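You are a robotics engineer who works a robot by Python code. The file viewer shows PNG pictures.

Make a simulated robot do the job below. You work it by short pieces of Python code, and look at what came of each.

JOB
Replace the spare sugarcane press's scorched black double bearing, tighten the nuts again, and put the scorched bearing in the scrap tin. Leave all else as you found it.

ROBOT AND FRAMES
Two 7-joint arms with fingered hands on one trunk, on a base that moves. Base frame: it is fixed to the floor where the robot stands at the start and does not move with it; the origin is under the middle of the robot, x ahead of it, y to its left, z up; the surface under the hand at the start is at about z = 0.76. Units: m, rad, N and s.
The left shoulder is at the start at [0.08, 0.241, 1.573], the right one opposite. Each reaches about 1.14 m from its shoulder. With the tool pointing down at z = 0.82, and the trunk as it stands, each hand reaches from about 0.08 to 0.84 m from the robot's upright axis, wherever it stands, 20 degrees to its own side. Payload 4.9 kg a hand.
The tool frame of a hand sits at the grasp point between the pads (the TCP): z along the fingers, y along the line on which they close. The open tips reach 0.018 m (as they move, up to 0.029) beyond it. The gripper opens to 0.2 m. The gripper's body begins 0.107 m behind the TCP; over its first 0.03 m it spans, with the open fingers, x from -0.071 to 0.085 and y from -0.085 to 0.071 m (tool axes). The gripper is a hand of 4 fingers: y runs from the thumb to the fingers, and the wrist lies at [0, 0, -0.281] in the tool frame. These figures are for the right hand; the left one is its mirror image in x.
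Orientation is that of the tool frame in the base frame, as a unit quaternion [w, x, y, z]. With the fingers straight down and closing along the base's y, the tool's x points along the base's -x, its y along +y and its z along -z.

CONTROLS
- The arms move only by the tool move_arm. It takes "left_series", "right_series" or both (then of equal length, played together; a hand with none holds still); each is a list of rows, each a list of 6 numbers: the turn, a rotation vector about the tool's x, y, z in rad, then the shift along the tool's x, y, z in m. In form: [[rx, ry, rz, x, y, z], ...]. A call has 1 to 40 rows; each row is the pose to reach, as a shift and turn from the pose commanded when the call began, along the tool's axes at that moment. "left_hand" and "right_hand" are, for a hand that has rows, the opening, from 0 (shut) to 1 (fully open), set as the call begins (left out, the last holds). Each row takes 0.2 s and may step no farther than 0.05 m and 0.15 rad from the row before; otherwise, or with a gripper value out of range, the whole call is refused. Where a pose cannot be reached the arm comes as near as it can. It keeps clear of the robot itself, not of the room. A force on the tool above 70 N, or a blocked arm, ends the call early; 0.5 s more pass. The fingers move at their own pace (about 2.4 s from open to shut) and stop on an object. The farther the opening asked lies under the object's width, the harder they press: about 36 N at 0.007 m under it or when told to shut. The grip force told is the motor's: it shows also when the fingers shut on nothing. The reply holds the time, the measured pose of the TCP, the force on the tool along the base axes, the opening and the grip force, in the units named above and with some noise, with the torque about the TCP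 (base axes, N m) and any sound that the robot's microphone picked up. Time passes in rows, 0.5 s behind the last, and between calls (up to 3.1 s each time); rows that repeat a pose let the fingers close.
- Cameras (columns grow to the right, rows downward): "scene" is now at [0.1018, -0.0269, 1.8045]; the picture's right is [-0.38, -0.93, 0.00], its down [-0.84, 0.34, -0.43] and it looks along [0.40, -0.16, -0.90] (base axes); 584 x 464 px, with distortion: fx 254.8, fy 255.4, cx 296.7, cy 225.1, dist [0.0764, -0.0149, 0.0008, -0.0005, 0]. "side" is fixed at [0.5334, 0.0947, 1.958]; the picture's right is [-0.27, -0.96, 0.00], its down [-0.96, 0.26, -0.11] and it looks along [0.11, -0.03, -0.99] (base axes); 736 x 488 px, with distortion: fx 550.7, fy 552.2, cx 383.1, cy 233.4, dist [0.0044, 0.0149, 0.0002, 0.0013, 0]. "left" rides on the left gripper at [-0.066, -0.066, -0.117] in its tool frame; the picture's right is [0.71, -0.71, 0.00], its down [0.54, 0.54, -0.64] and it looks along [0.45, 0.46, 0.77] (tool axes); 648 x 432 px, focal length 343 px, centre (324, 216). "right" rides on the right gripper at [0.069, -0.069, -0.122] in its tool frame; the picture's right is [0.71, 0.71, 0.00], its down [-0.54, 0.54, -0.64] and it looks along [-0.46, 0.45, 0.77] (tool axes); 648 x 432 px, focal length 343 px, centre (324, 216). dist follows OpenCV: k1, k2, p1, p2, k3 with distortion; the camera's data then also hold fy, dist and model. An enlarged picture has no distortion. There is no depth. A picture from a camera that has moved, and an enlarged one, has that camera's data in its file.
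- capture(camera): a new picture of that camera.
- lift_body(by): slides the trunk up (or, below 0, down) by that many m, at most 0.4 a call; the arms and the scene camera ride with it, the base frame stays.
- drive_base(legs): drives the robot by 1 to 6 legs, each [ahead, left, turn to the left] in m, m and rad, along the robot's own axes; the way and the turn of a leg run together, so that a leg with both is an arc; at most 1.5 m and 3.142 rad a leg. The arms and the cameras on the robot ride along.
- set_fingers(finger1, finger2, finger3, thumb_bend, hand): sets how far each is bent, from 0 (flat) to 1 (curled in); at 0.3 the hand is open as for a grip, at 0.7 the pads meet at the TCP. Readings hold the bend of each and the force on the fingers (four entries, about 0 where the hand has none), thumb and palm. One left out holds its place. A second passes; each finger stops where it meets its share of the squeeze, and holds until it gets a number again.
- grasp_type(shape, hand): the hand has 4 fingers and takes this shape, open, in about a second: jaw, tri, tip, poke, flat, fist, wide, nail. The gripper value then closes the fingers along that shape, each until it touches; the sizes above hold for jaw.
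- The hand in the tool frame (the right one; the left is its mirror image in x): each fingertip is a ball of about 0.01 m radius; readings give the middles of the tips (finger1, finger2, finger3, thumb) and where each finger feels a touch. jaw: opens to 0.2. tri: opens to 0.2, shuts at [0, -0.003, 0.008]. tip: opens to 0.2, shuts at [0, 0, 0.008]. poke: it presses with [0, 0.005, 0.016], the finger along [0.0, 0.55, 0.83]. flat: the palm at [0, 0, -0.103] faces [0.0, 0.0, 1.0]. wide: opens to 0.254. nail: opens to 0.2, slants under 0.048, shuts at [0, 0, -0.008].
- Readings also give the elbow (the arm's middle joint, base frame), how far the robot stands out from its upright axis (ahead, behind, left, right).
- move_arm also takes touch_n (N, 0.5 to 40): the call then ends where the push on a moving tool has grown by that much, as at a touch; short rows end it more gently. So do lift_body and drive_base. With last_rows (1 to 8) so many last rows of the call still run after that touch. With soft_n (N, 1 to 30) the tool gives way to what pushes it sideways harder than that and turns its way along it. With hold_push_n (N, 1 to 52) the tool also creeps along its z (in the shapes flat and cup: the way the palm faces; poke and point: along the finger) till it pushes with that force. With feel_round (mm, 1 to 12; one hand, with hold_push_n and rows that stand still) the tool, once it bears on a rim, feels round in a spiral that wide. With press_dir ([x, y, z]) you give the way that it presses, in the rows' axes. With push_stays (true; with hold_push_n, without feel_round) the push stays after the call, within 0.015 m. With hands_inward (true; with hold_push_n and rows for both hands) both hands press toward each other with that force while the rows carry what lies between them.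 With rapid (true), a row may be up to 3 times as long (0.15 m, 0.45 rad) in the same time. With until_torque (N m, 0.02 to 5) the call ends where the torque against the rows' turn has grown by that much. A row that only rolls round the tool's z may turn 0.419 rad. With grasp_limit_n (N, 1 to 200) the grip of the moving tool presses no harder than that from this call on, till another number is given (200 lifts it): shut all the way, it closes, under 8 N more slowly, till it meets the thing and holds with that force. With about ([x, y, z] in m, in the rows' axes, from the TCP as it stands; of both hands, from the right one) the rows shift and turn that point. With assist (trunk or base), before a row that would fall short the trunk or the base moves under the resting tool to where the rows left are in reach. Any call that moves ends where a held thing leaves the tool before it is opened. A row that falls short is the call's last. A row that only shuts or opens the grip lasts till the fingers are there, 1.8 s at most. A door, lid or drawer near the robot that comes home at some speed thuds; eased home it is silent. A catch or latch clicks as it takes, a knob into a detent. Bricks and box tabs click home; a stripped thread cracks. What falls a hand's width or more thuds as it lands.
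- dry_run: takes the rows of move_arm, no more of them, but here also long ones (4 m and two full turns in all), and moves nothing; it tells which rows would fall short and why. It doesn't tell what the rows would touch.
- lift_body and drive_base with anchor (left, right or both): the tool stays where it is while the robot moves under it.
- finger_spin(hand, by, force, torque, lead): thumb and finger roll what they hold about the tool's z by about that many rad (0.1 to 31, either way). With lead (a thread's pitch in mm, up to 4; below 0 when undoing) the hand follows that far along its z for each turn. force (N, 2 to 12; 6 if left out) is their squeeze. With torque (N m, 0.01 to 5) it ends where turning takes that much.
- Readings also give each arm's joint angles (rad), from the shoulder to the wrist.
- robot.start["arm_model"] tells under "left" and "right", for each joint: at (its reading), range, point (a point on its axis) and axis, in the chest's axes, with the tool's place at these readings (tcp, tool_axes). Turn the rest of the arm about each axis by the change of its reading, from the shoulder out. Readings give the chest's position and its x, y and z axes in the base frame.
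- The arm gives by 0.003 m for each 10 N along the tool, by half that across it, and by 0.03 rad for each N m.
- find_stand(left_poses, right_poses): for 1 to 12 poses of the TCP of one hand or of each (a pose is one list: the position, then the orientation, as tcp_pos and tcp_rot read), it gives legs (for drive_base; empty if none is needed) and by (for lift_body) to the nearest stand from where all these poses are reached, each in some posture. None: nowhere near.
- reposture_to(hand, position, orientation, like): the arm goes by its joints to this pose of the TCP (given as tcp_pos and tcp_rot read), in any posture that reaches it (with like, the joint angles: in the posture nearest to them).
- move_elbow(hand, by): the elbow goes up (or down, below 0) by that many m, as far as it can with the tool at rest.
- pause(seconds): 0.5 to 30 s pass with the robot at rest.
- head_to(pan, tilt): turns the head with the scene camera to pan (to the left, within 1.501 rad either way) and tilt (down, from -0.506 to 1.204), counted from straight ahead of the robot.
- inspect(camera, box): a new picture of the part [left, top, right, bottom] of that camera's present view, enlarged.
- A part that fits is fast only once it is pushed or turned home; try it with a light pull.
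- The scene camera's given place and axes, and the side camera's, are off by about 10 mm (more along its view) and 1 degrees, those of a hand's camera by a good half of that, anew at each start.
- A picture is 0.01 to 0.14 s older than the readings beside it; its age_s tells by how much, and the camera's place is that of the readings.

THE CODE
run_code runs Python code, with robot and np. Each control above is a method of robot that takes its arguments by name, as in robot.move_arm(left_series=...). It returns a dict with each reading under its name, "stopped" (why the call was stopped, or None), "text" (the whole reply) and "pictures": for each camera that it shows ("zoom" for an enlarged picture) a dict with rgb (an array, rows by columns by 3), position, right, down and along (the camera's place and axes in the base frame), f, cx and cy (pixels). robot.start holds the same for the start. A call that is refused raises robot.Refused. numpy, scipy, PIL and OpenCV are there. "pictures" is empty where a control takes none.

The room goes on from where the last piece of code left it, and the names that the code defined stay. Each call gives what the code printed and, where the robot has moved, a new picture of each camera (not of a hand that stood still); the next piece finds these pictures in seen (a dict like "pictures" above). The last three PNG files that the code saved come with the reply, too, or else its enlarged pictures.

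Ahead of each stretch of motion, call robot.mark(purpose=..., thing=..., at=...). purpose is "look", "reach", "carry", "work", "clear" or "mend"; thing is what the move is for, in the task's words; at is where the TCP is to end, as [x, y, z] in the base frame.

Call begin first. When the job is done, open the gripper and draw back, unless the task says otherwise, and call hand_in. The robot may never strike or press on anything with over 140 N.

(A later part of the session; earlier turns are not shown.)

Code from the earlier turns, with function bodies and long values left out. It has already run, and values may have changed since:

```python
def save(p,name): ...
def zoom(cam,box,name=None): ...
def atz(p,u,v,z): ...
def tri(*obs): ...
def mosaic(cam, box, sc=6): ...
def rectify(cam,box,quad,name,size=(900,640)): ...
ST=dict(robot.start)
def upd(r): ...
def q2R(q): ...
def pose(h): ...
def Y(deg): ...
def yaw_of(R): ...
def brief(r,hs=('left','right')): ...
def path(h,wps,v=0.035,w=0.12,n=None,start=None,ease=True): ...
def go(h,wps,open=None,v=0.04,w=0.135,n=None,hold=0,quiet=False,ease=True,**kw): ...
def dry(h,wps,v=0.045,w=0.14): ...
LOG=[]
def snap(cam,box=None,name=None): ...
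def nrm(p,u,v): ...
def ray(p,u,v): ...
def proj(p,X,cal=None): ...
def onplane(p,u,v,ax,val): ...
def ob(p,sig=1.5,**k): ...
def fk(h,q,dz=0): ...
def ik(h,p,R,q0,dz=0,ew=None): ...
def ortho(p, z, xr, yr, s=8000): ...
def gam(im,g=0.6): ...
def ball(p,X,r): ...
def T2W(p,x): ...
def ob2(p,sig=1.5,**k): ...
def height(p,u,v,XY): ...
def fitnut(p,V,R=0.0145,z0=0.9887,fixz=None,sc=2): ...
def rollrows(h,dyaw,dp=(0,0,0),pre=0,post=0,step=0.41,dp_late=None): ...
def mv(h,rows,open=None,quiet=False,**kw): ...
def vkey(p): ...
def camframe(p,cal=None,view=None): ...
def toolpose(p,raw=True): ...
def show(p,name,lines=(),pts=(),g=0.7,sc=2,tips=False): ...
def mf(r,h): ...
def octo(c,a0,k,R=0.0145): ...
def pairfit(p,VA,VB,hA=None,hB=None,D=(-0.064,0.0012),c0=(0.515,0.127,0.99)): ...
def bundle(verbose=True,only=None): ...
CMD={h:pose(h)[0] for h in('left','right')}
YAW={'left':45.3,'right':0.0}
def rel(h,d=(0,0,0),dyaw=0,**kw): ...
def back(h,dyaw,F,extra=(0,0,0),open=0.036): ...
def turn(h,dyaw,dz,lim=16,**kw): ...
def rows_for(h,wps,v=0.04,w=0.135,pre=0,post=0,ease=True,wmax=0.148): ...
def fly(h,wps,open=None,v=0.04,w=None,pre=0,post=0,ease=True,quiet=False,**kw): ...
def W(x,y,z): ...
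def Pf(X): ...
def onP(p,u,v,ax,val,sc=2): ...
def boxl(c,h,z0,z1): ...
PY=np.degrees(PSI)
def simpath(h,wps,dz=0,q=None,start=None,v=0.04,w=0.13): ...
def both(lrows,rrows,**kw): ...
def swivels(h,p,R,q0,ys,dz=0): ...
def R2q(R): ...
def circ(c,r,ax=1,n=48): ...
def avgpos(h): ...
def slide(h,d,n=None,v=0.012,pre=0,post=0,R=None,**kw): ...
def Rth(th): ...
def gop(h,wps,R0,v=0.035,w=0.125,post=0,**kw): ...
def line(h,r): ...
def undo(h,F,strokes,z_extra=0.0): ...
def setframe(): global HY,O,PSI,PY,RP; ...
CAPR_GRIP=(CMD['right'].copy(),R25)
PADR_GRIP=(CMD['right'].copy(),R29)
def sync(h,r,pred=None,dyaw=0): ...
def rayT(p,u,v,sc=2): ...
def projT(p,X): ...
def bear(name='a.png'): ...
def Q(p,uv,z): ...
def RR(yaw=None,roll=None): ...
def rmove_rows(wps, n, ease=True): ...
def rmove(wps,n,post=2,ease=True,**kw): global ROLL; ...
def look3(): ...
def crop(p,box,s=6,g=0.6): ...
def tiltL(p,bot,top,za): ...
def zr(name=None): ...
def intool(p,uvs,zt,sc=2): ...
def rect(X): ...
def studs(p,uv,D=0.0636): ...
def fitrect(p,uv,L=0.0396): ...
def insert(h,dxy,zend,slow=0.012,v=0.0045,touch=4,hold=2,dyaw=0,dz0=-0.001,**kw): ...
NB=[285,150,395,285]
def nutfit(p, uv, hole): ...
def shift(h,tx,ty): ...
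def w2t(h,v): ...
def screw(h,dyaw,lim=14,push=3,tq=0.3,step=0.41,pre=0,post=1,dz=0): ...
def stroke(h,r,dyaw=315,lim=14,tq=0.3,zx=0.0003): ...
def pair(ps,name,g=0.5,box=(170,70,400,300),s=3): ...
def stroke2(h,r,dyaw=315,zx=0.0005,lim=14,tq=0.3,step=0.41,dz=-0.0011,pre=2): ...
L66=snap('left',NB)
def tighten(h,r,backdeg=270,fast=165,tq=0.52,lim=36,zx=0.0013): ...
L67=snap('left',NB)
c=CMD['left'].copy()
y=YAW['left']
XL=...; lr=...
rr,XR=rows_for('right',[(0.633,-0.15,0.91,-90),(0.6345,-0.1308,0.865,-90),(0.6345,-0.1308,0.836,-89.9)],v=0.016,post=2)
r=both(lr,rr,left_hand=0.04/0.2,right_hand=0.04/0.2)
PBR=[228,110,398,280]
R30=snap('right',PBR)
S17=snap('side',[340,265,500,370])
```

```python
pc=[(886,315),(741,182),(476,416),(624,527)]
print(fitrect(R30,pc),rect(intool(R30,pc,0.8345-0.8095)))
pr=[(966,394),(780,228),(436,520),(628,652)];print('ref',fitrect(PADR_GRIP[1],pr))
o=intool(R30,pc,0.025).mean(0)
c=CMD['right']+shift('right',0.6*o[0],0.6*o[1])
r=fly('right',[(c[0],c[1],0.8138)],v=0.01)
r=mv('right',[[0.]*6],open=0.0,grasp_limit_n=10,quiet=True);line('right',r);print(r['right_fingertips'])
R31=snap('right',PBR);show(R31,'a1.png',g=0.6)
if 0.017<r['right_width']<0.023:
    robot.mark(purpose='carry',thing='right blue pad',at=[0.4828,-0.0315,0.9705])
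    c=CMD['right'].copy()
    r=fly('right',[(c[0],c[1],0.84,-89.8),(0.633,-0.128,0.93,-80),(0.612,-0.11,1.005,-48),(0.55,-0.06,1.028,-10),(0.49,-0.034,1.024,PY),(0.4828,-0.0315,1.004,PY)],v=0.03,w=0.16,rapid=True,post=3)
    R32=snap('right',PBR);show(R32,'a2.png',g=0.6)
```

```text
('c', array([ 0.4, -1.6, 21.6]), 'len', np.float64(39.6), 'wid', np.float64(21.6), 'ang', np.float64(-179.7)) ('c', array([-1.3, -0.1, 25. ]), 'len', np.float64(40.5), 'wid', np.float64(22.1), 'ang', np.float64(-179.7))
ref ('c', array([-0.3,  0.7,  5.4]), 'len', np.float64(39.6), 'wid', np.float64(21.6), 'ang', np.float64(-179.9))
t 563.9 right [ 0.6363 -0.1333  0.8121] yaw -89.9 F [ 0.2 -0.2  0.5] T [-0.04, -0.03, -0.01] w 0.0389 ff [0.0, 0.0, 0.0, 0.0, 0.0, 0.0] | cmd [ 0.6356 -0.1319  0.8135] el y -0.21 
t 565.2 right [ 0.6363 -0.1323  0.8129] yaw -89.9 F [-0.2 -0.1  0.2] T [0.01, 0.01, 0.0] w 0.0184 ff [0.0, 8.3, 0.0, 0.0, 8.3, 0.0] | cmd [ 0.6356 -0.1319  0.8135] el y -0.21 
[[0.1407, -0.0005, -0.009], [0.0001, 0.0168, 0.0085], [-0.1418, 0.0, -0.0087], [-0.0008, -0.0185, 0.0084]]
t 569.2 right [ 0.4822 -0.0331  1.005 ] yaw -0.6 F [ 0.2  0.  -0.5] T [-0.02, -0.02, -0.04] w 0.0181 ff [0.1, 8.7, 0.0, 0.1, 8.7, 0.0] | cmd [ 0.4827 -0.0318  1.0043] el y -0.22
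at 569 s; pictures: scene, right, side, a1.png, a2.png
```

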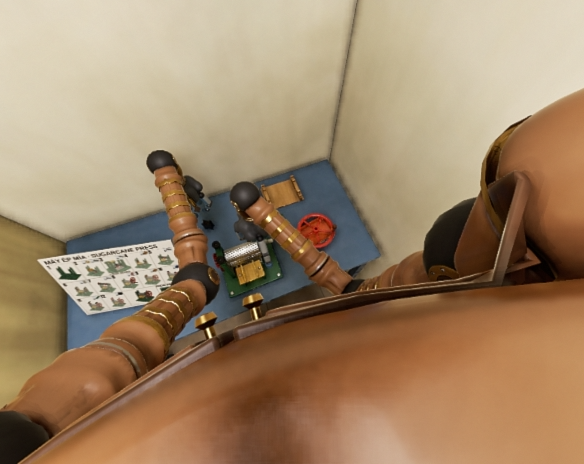

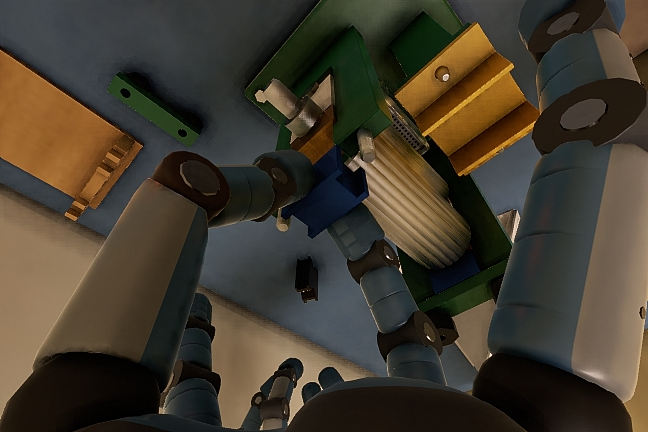

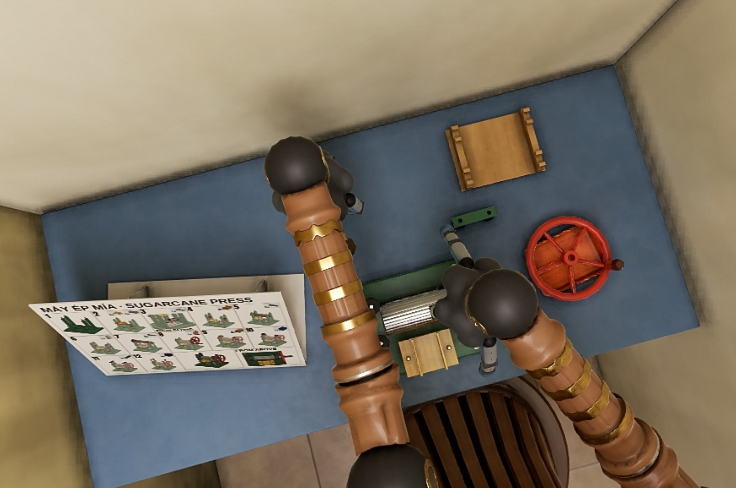

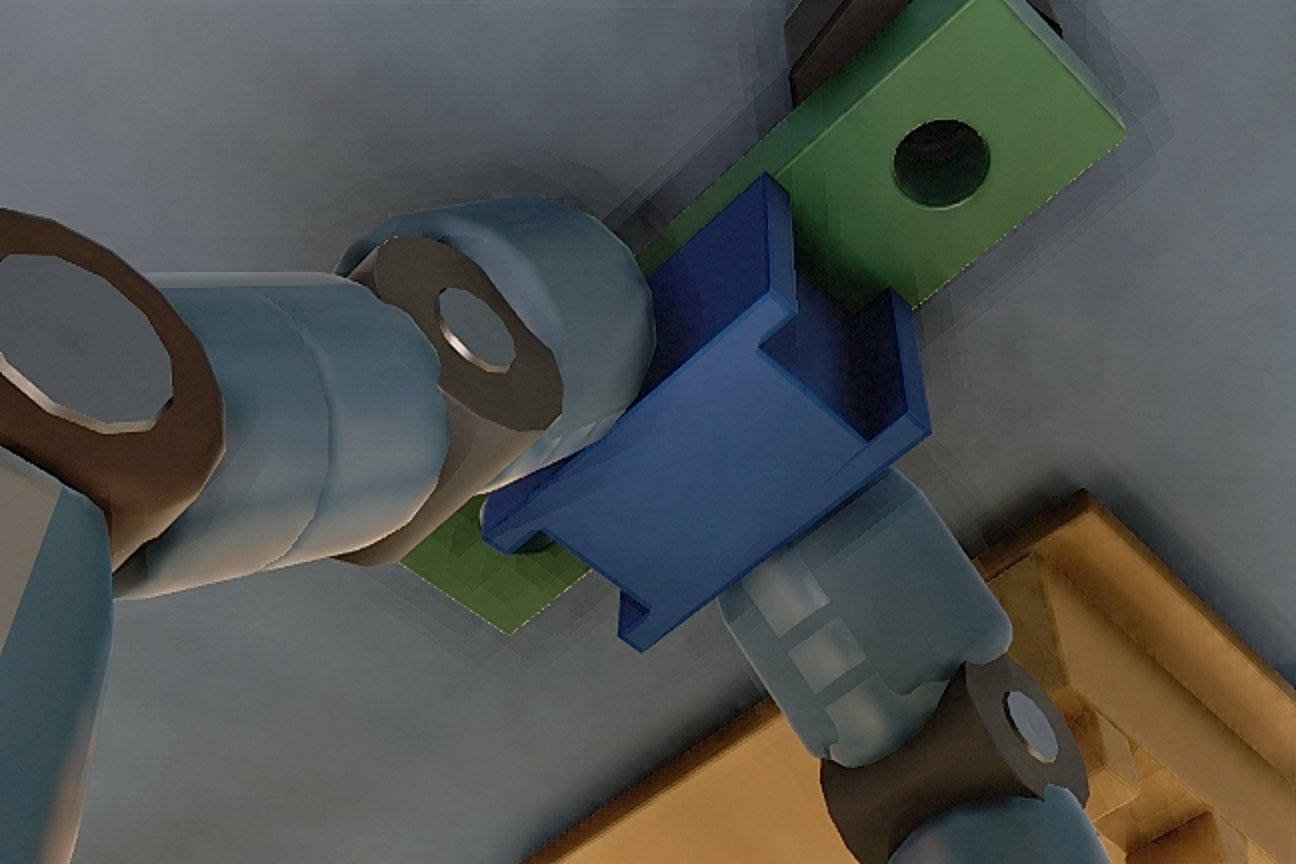

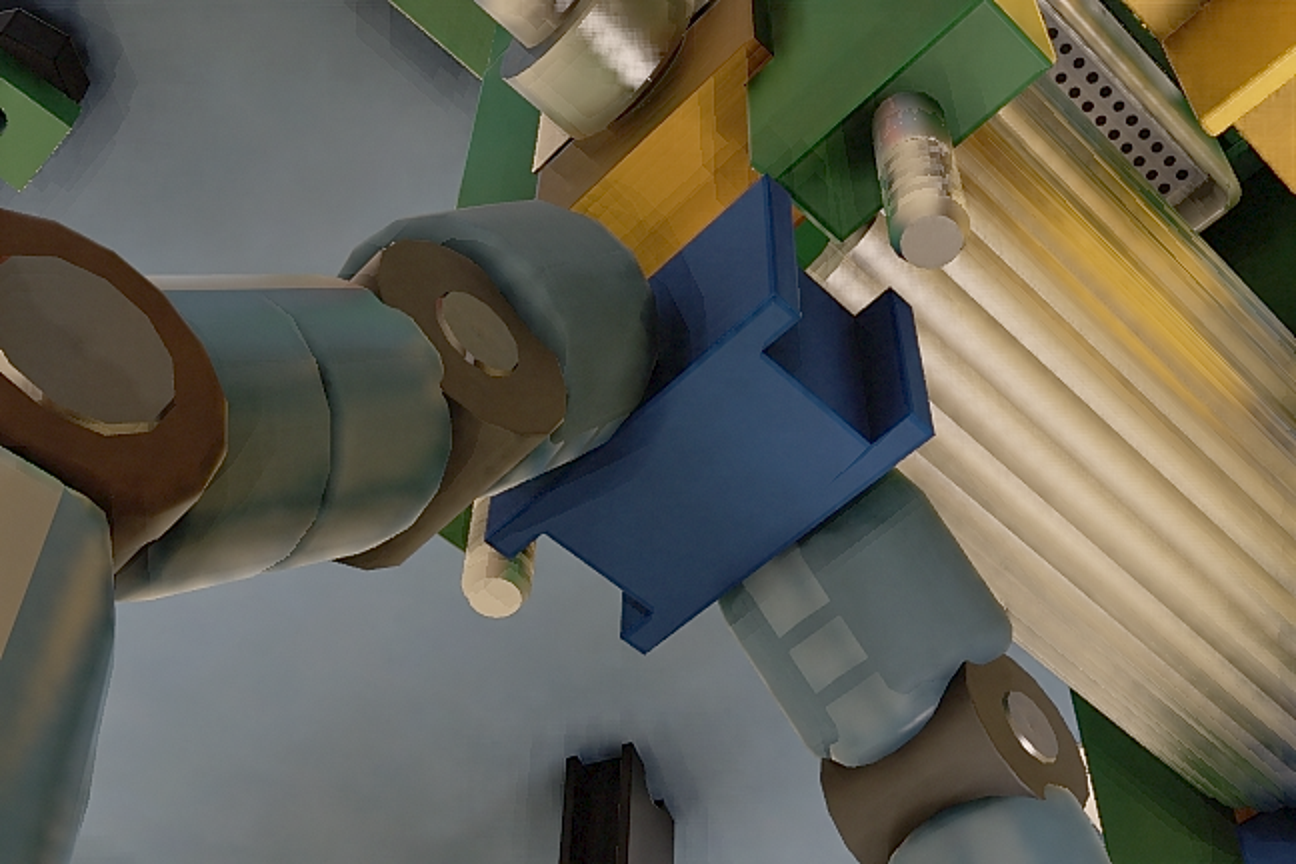

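```python
sc_,sa=studs(R32,[(932,242),(494,597)]);pc=[(935,434),(773,294),(484,542),(645,655)];f=fitrect(R32,pc);print(sc_,sa,f)
e=sc_[:2]-f[1][:2]/1000;print(e,shift('right',*e),avgpos('right'))
```

```text
[-0.0004  0.0019  0.0141] -179.6178474169517 ('c', array([2.7, 0.1, 0.4]), 'len', np.float64(39.6), 'wid', np.float64(21.7), 'ang', np.float64(179.7))
[-0.0031  0.0018] [0.0032 0.0018 0.    ] [ 0.4826 -0.0326  1.0048]
at 569 s; pictures: none, as the robot has not moved
```

```python
r=insert('right',(0.0026,0.0009),0.963,dyaw=-0.5,slow=0.016)
R33=snap('right',PBR);show(R33,'a2.png',g=0.6);print(r['right_fingertips'],r.get('right_touch'))
```

```text
t 572.9 right [ 0.4845 -0.0322  0.969 ] yaw -0.9 F [-0.2 -0.4  1.4] T [0.01, 0.02, -0.03] w 0.0179 ff [0.1, 10.0, 0.1, 0.0, 9.1, 0.0] | cmd [ 0.485  -0.0322  0.9692] el y -0.22 STOP stopped in row 16 (right hand): the force on the tool changed by as much as was asked; the
[[0.1146, -0.0001, 0.0058], [0.0012, 0.0162, 0.008], [-0.1207, -0.0002, 0.0054], [-0.0008, -0.0185, 0.0084]] [None, [-0.0001, 0.0107, 0.0089], None, [-0.0006, -0.0119, 0.0077]]
at 573 s; pictures: scene, right, side, a2.png
```

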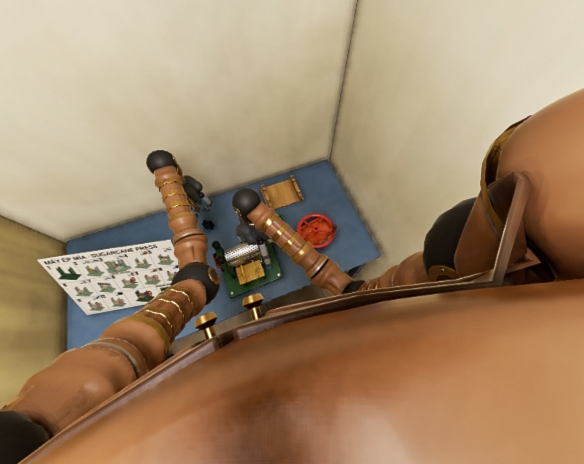

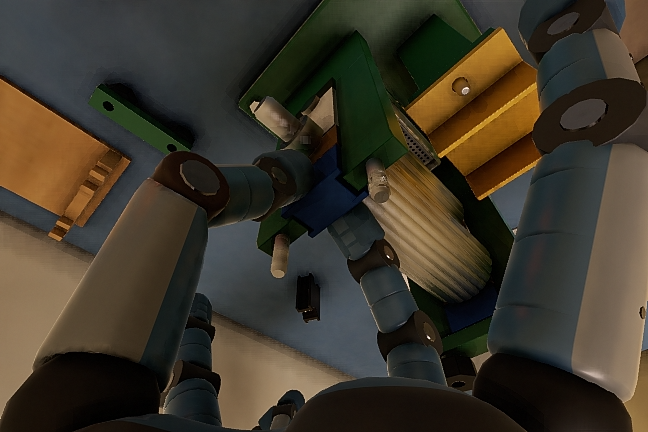

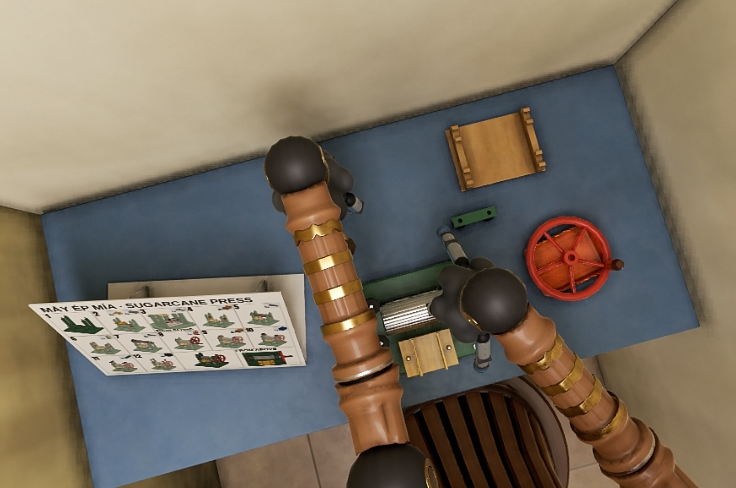

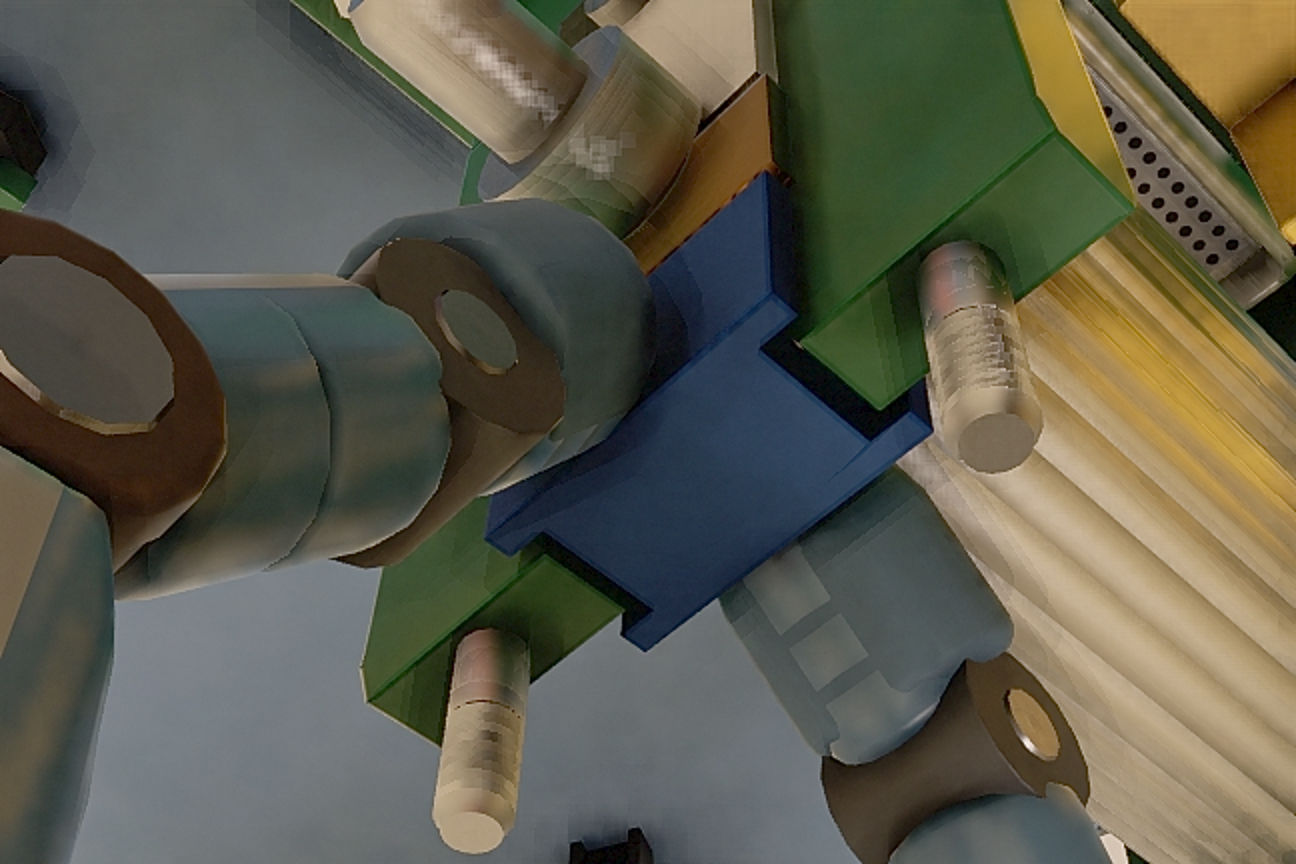

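```python
robot.mark(purpose='reach',thing='right green cap',at=[0.637,-0.1303,0.791])
c=CMD['right'].copy()
r=fly('right',[(c[0],c[1],1.0,PY),(c[0]+0.03,c[1]-0.006,1.022,-3),(0.60,-0.10,1.012,-40),(0.635,-0.128,0.92,-82),(0.6372,-0.1303,0.85,-89.8),(0.6372,-0.1303,0.813,-89.8)],open=0.04,pre=2,v=0.03,w=0.16,rapid=True,post=2)
CBR=[198,70,418,300]
R34=snap('right',CBR);show(R34,'a1.png',g=0.6)
```

```text
t 577.9 right [ 0.6375 -0.1285  0.8129] yaw -89.8 F [ 0.4  0.3 -0.3] T [0.01, -0.03, -0.03] w 0.041 ff [0.1, 0.1, 0.0, 0.1, 0.0, 0.0] | cmd [ 0.6372 -0.1297  0.8131] el y -0.21
at 578 s; pictures: scene, right, side, a1.png
```

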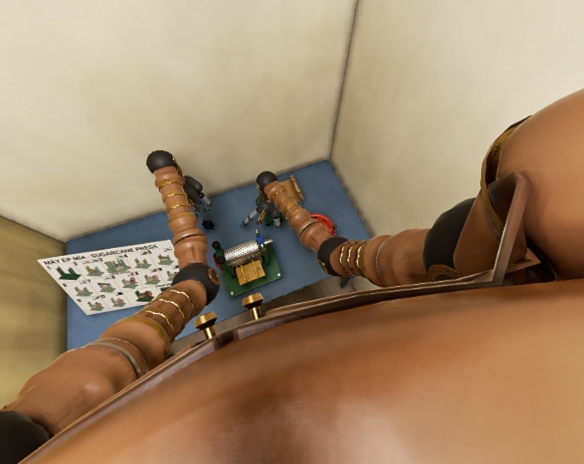

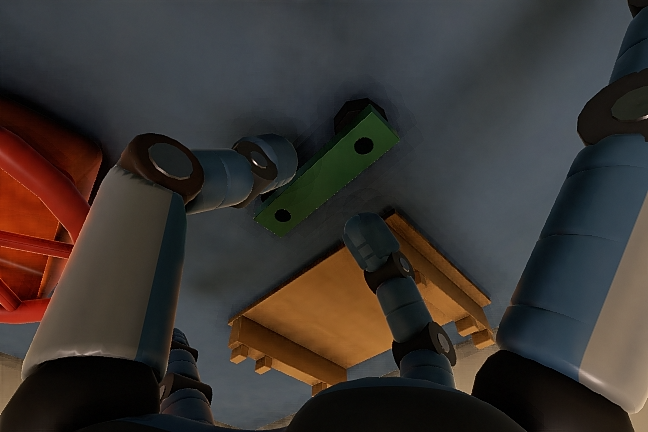

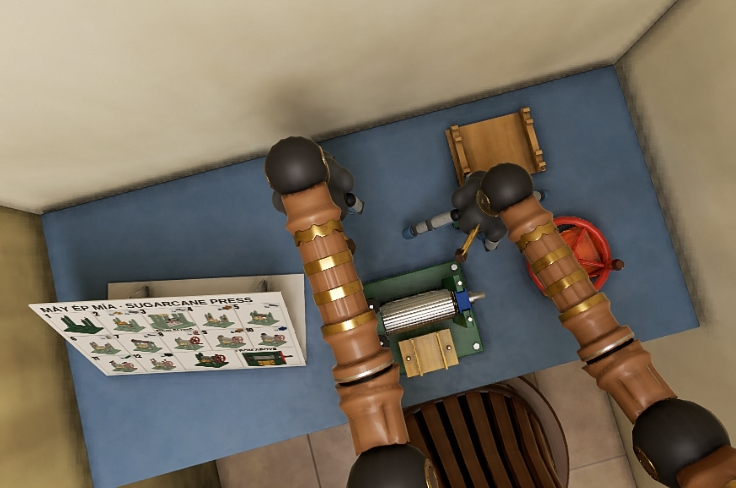

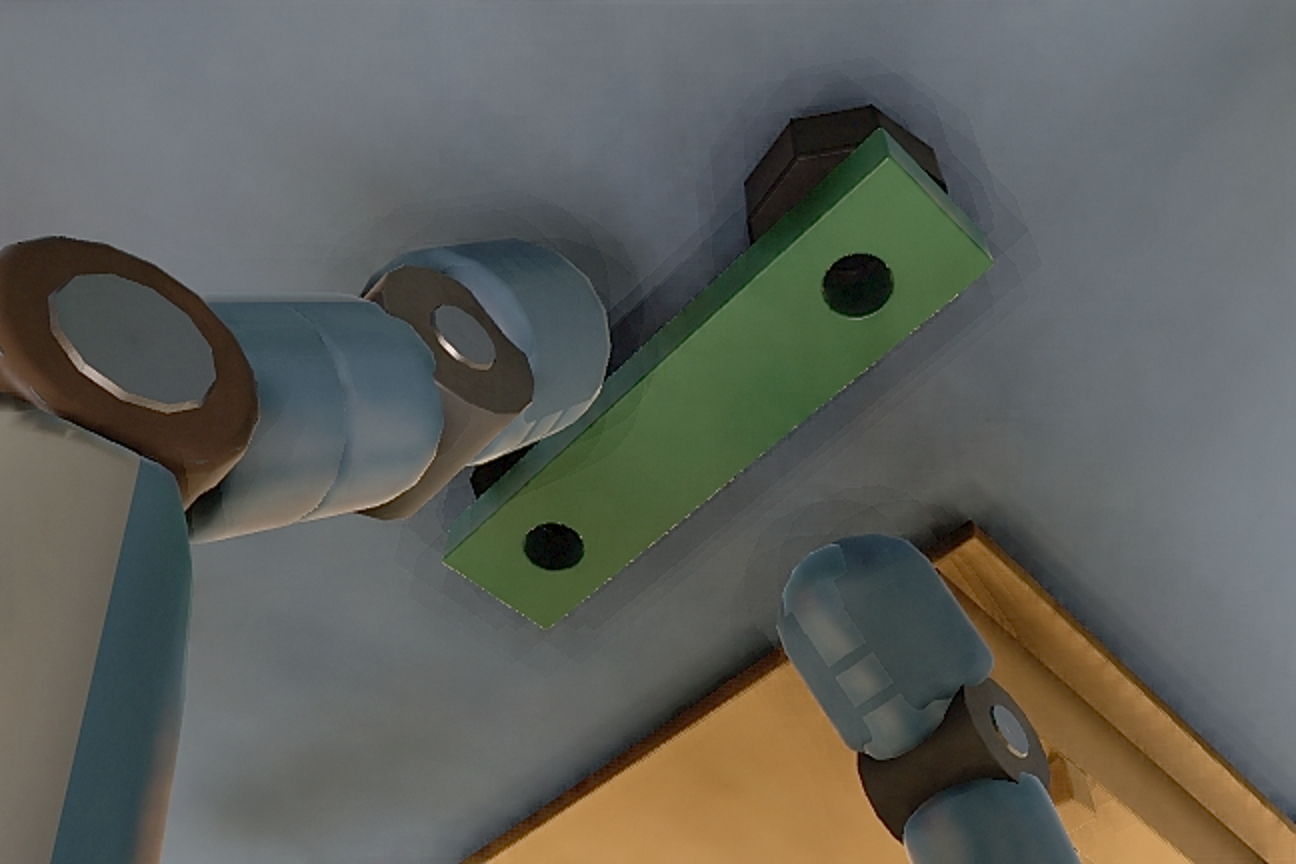

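```python
o,a=studs(R34,[(858,285),(554,546)]);print(o,a)
c=CMD['right']+shift('right',0.6*o[0],0.6*o[1])
r=fly('right',[(c[0],c[1],CMD['right'][2]-o[2]+0.0035)],v=0.01)
r=mv('right',[[0.]*6],open=0.0,grasp_limit_n=10,quiet=True);line('right',r);print(r['right_fingertips'])
R35=snap('right',CBR);show(R35,'a1.png',g=0.6)
if 0.017<r['right_width']<0.024:
    robot.mark(purpose='carry',thing='right green cap',at=[0.483,-0.0317,0.981])
    c=CMD['right'].copy()
    r=fly('right',[(c[0],c[1],0.82,-89.8),(0.635,-0.128,0.93,-80),(0.612,-0.11,1.005,-48),(0.55,-0.06,1.027,-10),(0.492,-0.035,1.022,PY),(0.4832,-0.0317,1.010,PY)],v=0.03,w=0.16,rapid=True,post=3)
    R36=snap('right',CBR);show(R36,'a2.png',g=0.6)
```

```text
[-0.0012  0.001   0.025 ] 179.6383115291145
t 579.1 right [ 0.6385 -0.1291  0.7897] yaw -89.8 F [0.3 0.6 0.4] T [-0.03, -0.03, 0.0] w 0.041 ff [0.2, 0.0, 0.0, 0.1, 0.0, 0.0] | cmd [ 0.6379 -0.1298  0.7912] el y -0.21 
t 580.8 right [ 0.6384 -0.1291  0.7894] yaw -89.8 F [-0.1  0.  -0.1] T [0.01, 0.02, -0.02] w 0.0174 ff [0.0, 9.1, 0.0, 0.1, 9.3, 0.0] | cmd [ 0.6379 -0.1298  0.7912] el y -0.21 
[[0.1359, 0.0006, -0.0049], [-0.0005, 0.0185, 0.0078], [-0.1331, 0.0004, -0.002], [-0.0001, -0.017, 0.0083]]
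t 584.8 right [ 0.4834 -0.0355  1.0086] yaw -0.7 F [-0.2 -0.1 -1.2] T [0.0, -0.02, 0.01] w 0.0174 ff [0.0, 9.4, 0.0, 0.0, 9.3, 0.0] | cmd [ 0.4833 -0.0326  1.0096] el y -0.22
at 585 s; pictures: scene, right, side, a1.png, a2.png
```

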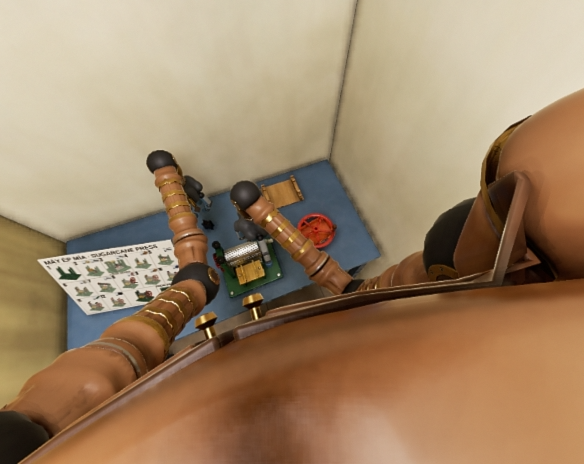

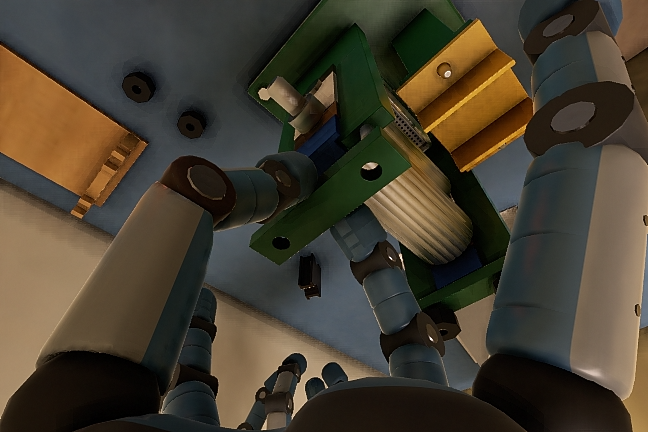

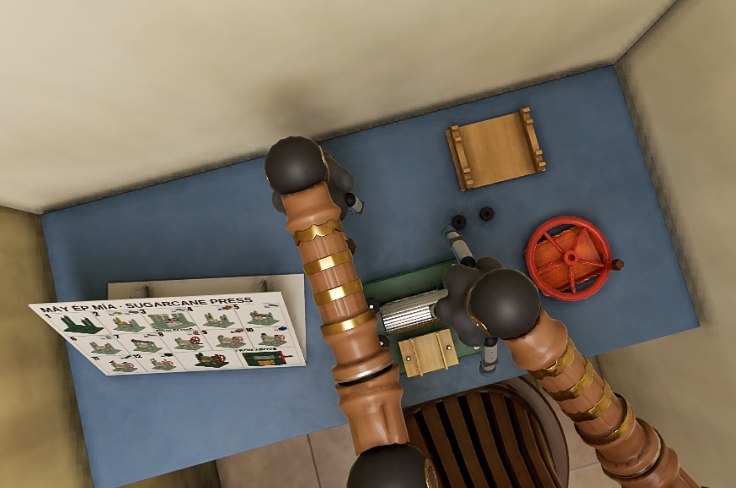

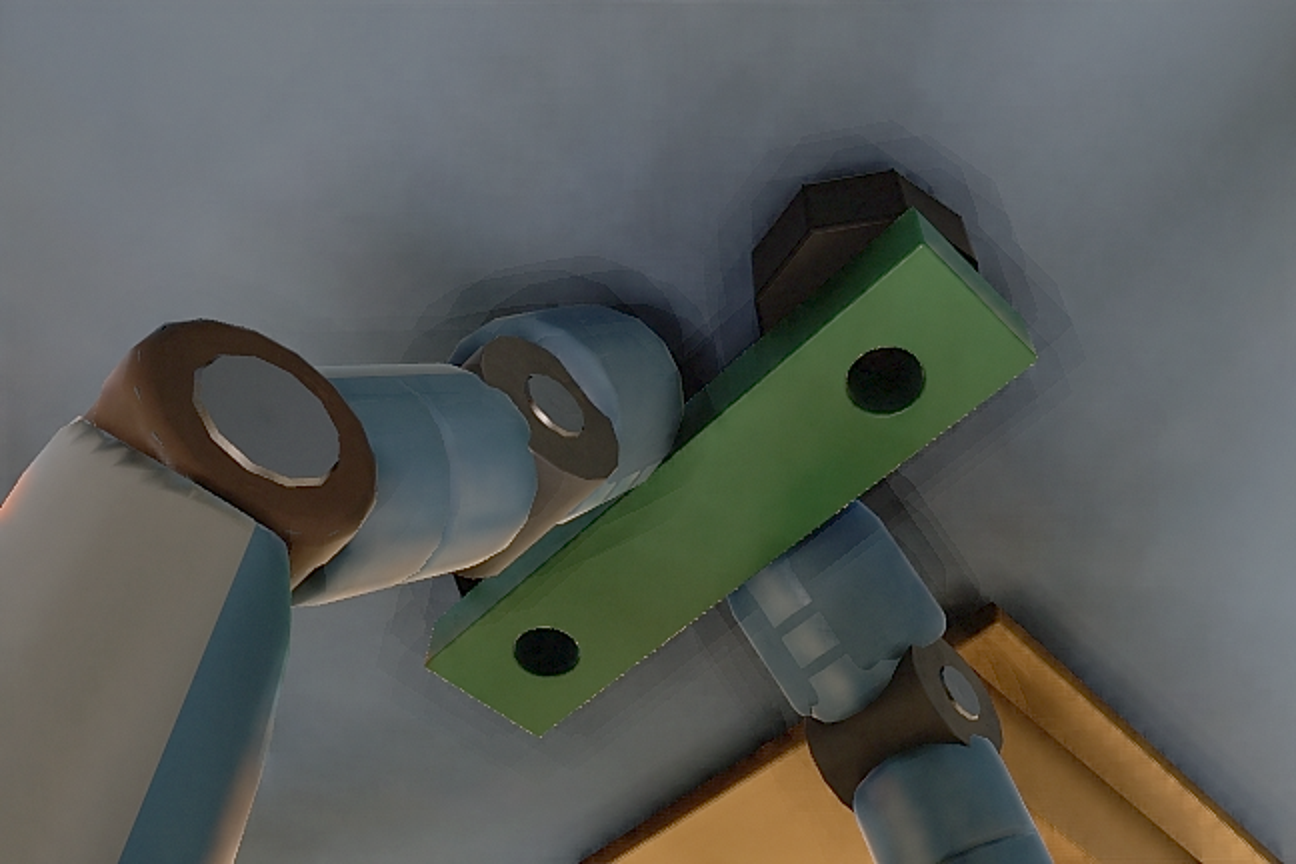

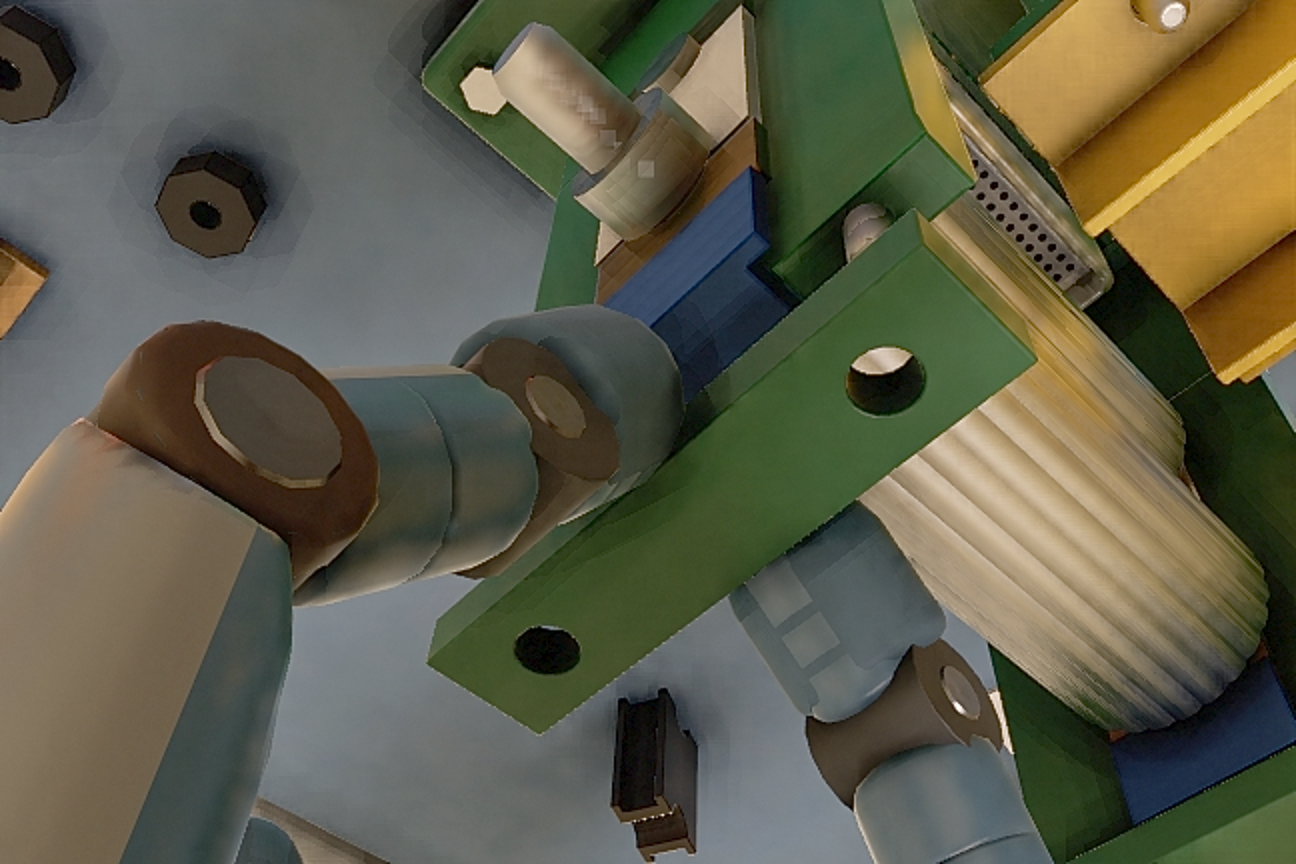

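```python
ho,ha=studs(R36,[(886,381),(547,650)]);print(ho,ha)
k0=intool(R32,[(1054,63),(842,240)],sc_[2]+0.022)-sc_;print(k0.round(4))
k33=studs(R33,[(996,443),(471,832)]);print(k33,(intool(R33,[(1133,208),(1056,131),(800,341),(880,409)],k33[0][2]+0.022)-k33[0]).round(4))
for zT in (1.008,1.009,1.010):
    print(zT,((intool(R36,[(975,183),(923,134),(772,268)],zT-.969))*1000).round(1).tolist())
print(avgpos('right'))
```

```text
[-0.0006  0.0021  0.002 ] 179.97149602431793
[[0.0471 0.0046 0.022 ]
 [0.0182 0.0044 0.022 ]]
(array([ 0.0029,  0.0004, -0.0225]), np.float64(179.7352429974131)) [[ 0.047   0.0038  0.022 ]
 [ 0.0468 -0.0064  0.022 ]
 [ 0.0183 -0.0065  0.022 ]
 [ 0.0183  0.0041  0.022 ]]
1.008 [[48.2, 7.1, 39.0], [47.6, -3.4, 39.0], [19.5, -3.5, 39.0]]
1.009 [[48.1, 7.6, 40.0], [47.4, -3.0, 40.0], [19.2, -3.1, 40.0]]
1.01 [[47.9, 8.1, 41.0], [47.3, -2.6, 41.0], [18.9, -2.7, 41.0]]
[ 0.4836 -0.0346  1.0086]
at 585 s; pictures: none, as the robot has not moved
```

```python
CMD['right']=np.array([0.4832,-0.0317,1.010])
r=insert('right',(-0.0013,-0.0004),1.0045,slow=0.01,hold=1)
R37=snap('right',CBR);show(R37,'a2.png',g=0.6)
```

```text
t 585.9 right [ 0.482  -0.0346  1.0038] yaw -0.7 F [-0.2 -0.7 -1.5] T [0.03, -0.02, -0.02] w 0.018 ff [0.1, 9.0, 0.0, 0.0, 9.0, 0.0] | cmd [ 0.4821 -0.0325  1.0043] el y -0.22
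at 586 s; pictures: scene, right, side, a2.png
```

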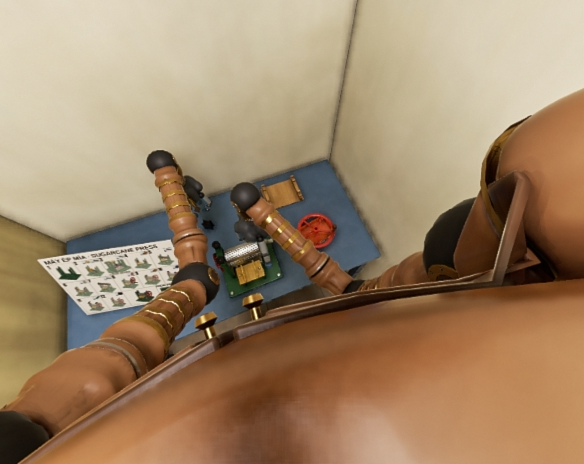

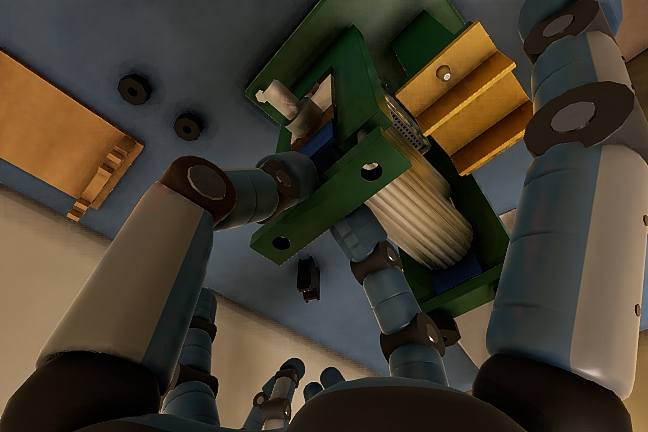

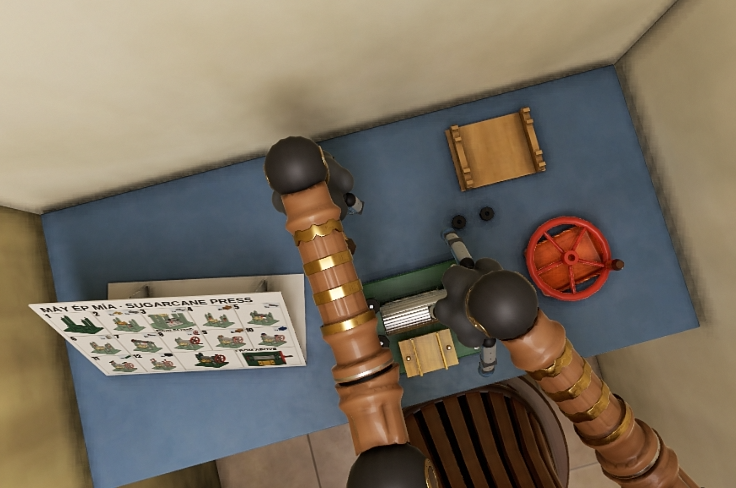

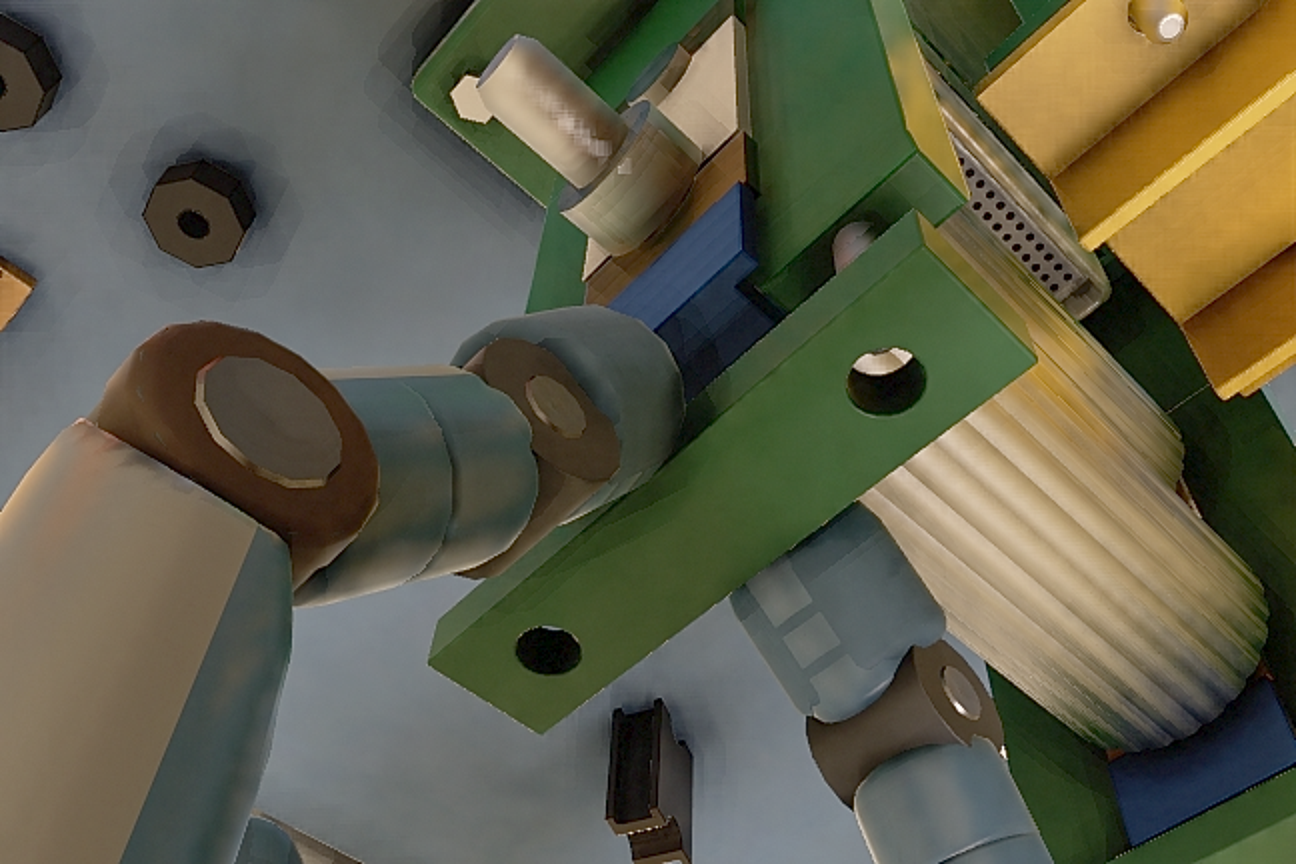

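```python
import inspect as _i
p=LOG[-1];print(p['cam'],p['tcp'][0])
zt=p['tcp'][0][2]-0.969
X=intool(p,[(969,203),(918,151),(755,287)],zt)*1000
print(X.round(1),zt)
Hc,ang=studs(p,[(887,381),(548,650)]);print(Hc*1000,ang)
Ry=Y(YAW['right'])
off=np.array([(47.1,4.5),(46.8,-6.2),(18.3,-6.3)])
for x,o in zip(X,off):
    print('tool corner',x[:2].round(1),'world rel holes centre',Ry.apply(x-Hc*1000)[:2].round(1),'expected',o)
p2=snap('right',CBR);show(p2,'a.png')
p3=snap('right');show(p3,'b.png')
```

```text
right [ 0.482  -0.0346  1.0038]
[[46.6  6.9 34.8]
 [46.4 -3.8 34.8]
 [17.2 -4.8 34.8]] 0.03480000000000005
[-0.481   2.2379  1.9845] 179.95694159238707
tool corner [46.6  6.9] world rel holes centre [-47.    5.2] expected [47.1  4.5]
tool corner [46.4 -3.8] world rel holes centre [-46.9  -5.5] expected [46.8 -6.2]
tool corner [17.2 -4.8] world rel holes centre [-17.8  -6.8] expected [18.3 -6.3]
at 586 s; pictures: a.png, b.png
```

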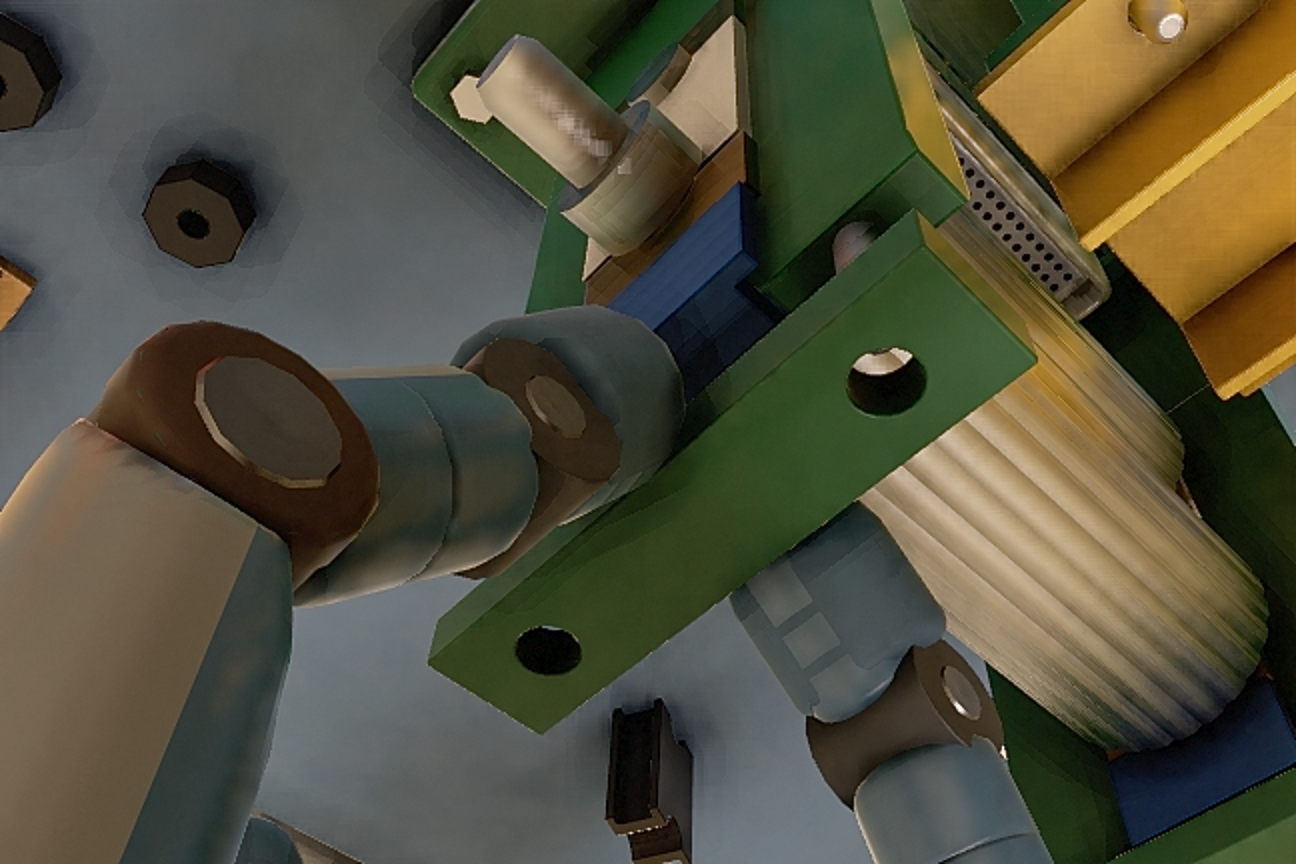

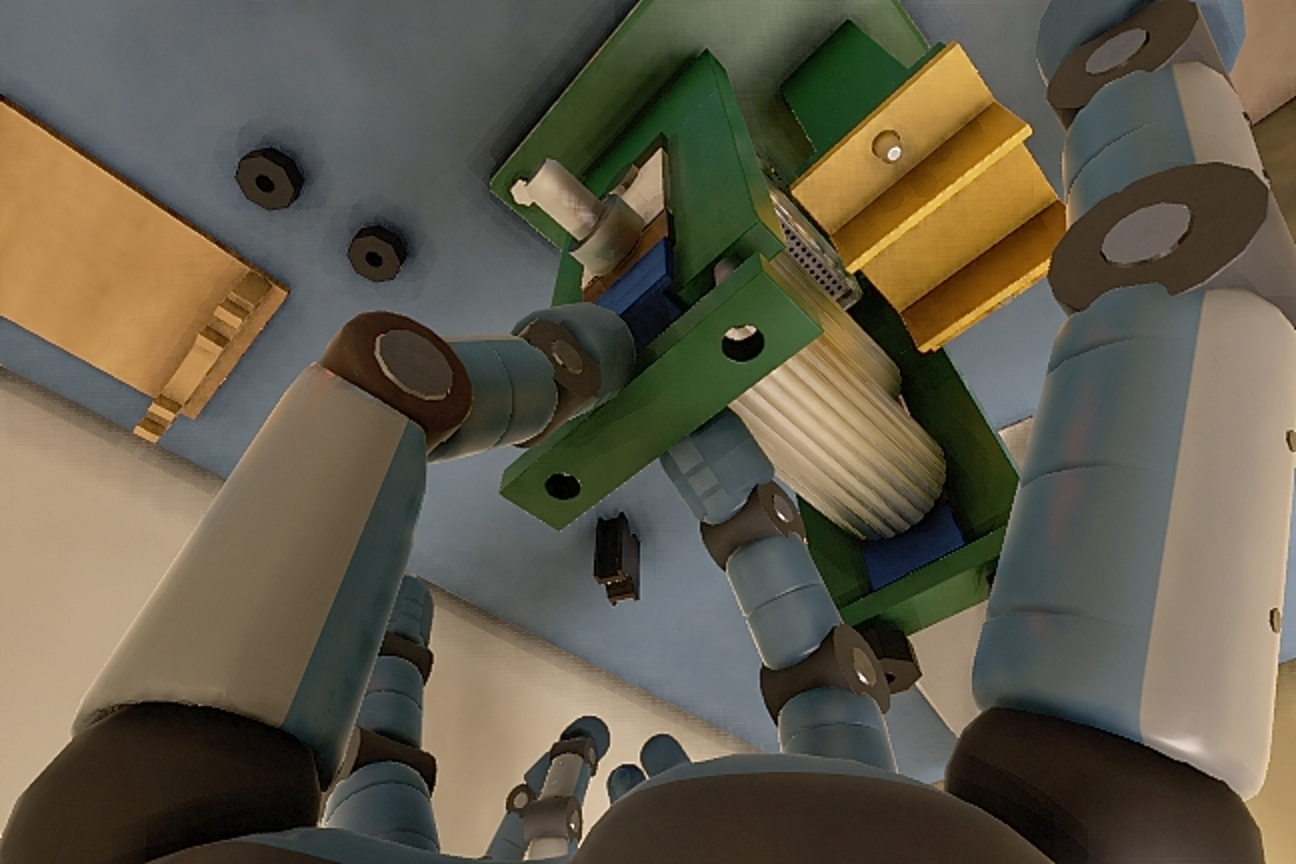

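```python
print(avgpos('right'),pose('right')[0])
```

```text
[ 0.4827 -0.0337  1.0032] [ 0.482  -0.0346  1.0038]
at 586 s; pictures: none, as the robot has not moved
```

```python
robot.mark(purpose='carry',thing='right cap onto its studs',at=[0.4825,-0.0325,0.979])
r=insert('right',(0,0),0.975,slow=0.014,hold=1)
p=snap('right',CBR);show(p,'a.png')
```

```text
t 588.9 right [ 0.4817 -0.0334  0.9787] yaw -0.8 F [-0.7 -1.8  0.5] T [-0.01, 0.02, 0.01] w 0.0177 ff [0.0, 9.0, 0.0, 0.0, 10.9, 0.0] | cmd [ 0.4827 -0.0327  0.9784] el y -0.22 STOP stopped in row 12 (right hand): the force on the tool changed by as much as was asked; the
at 589 s; pictures: scene, right, side, a.png
```

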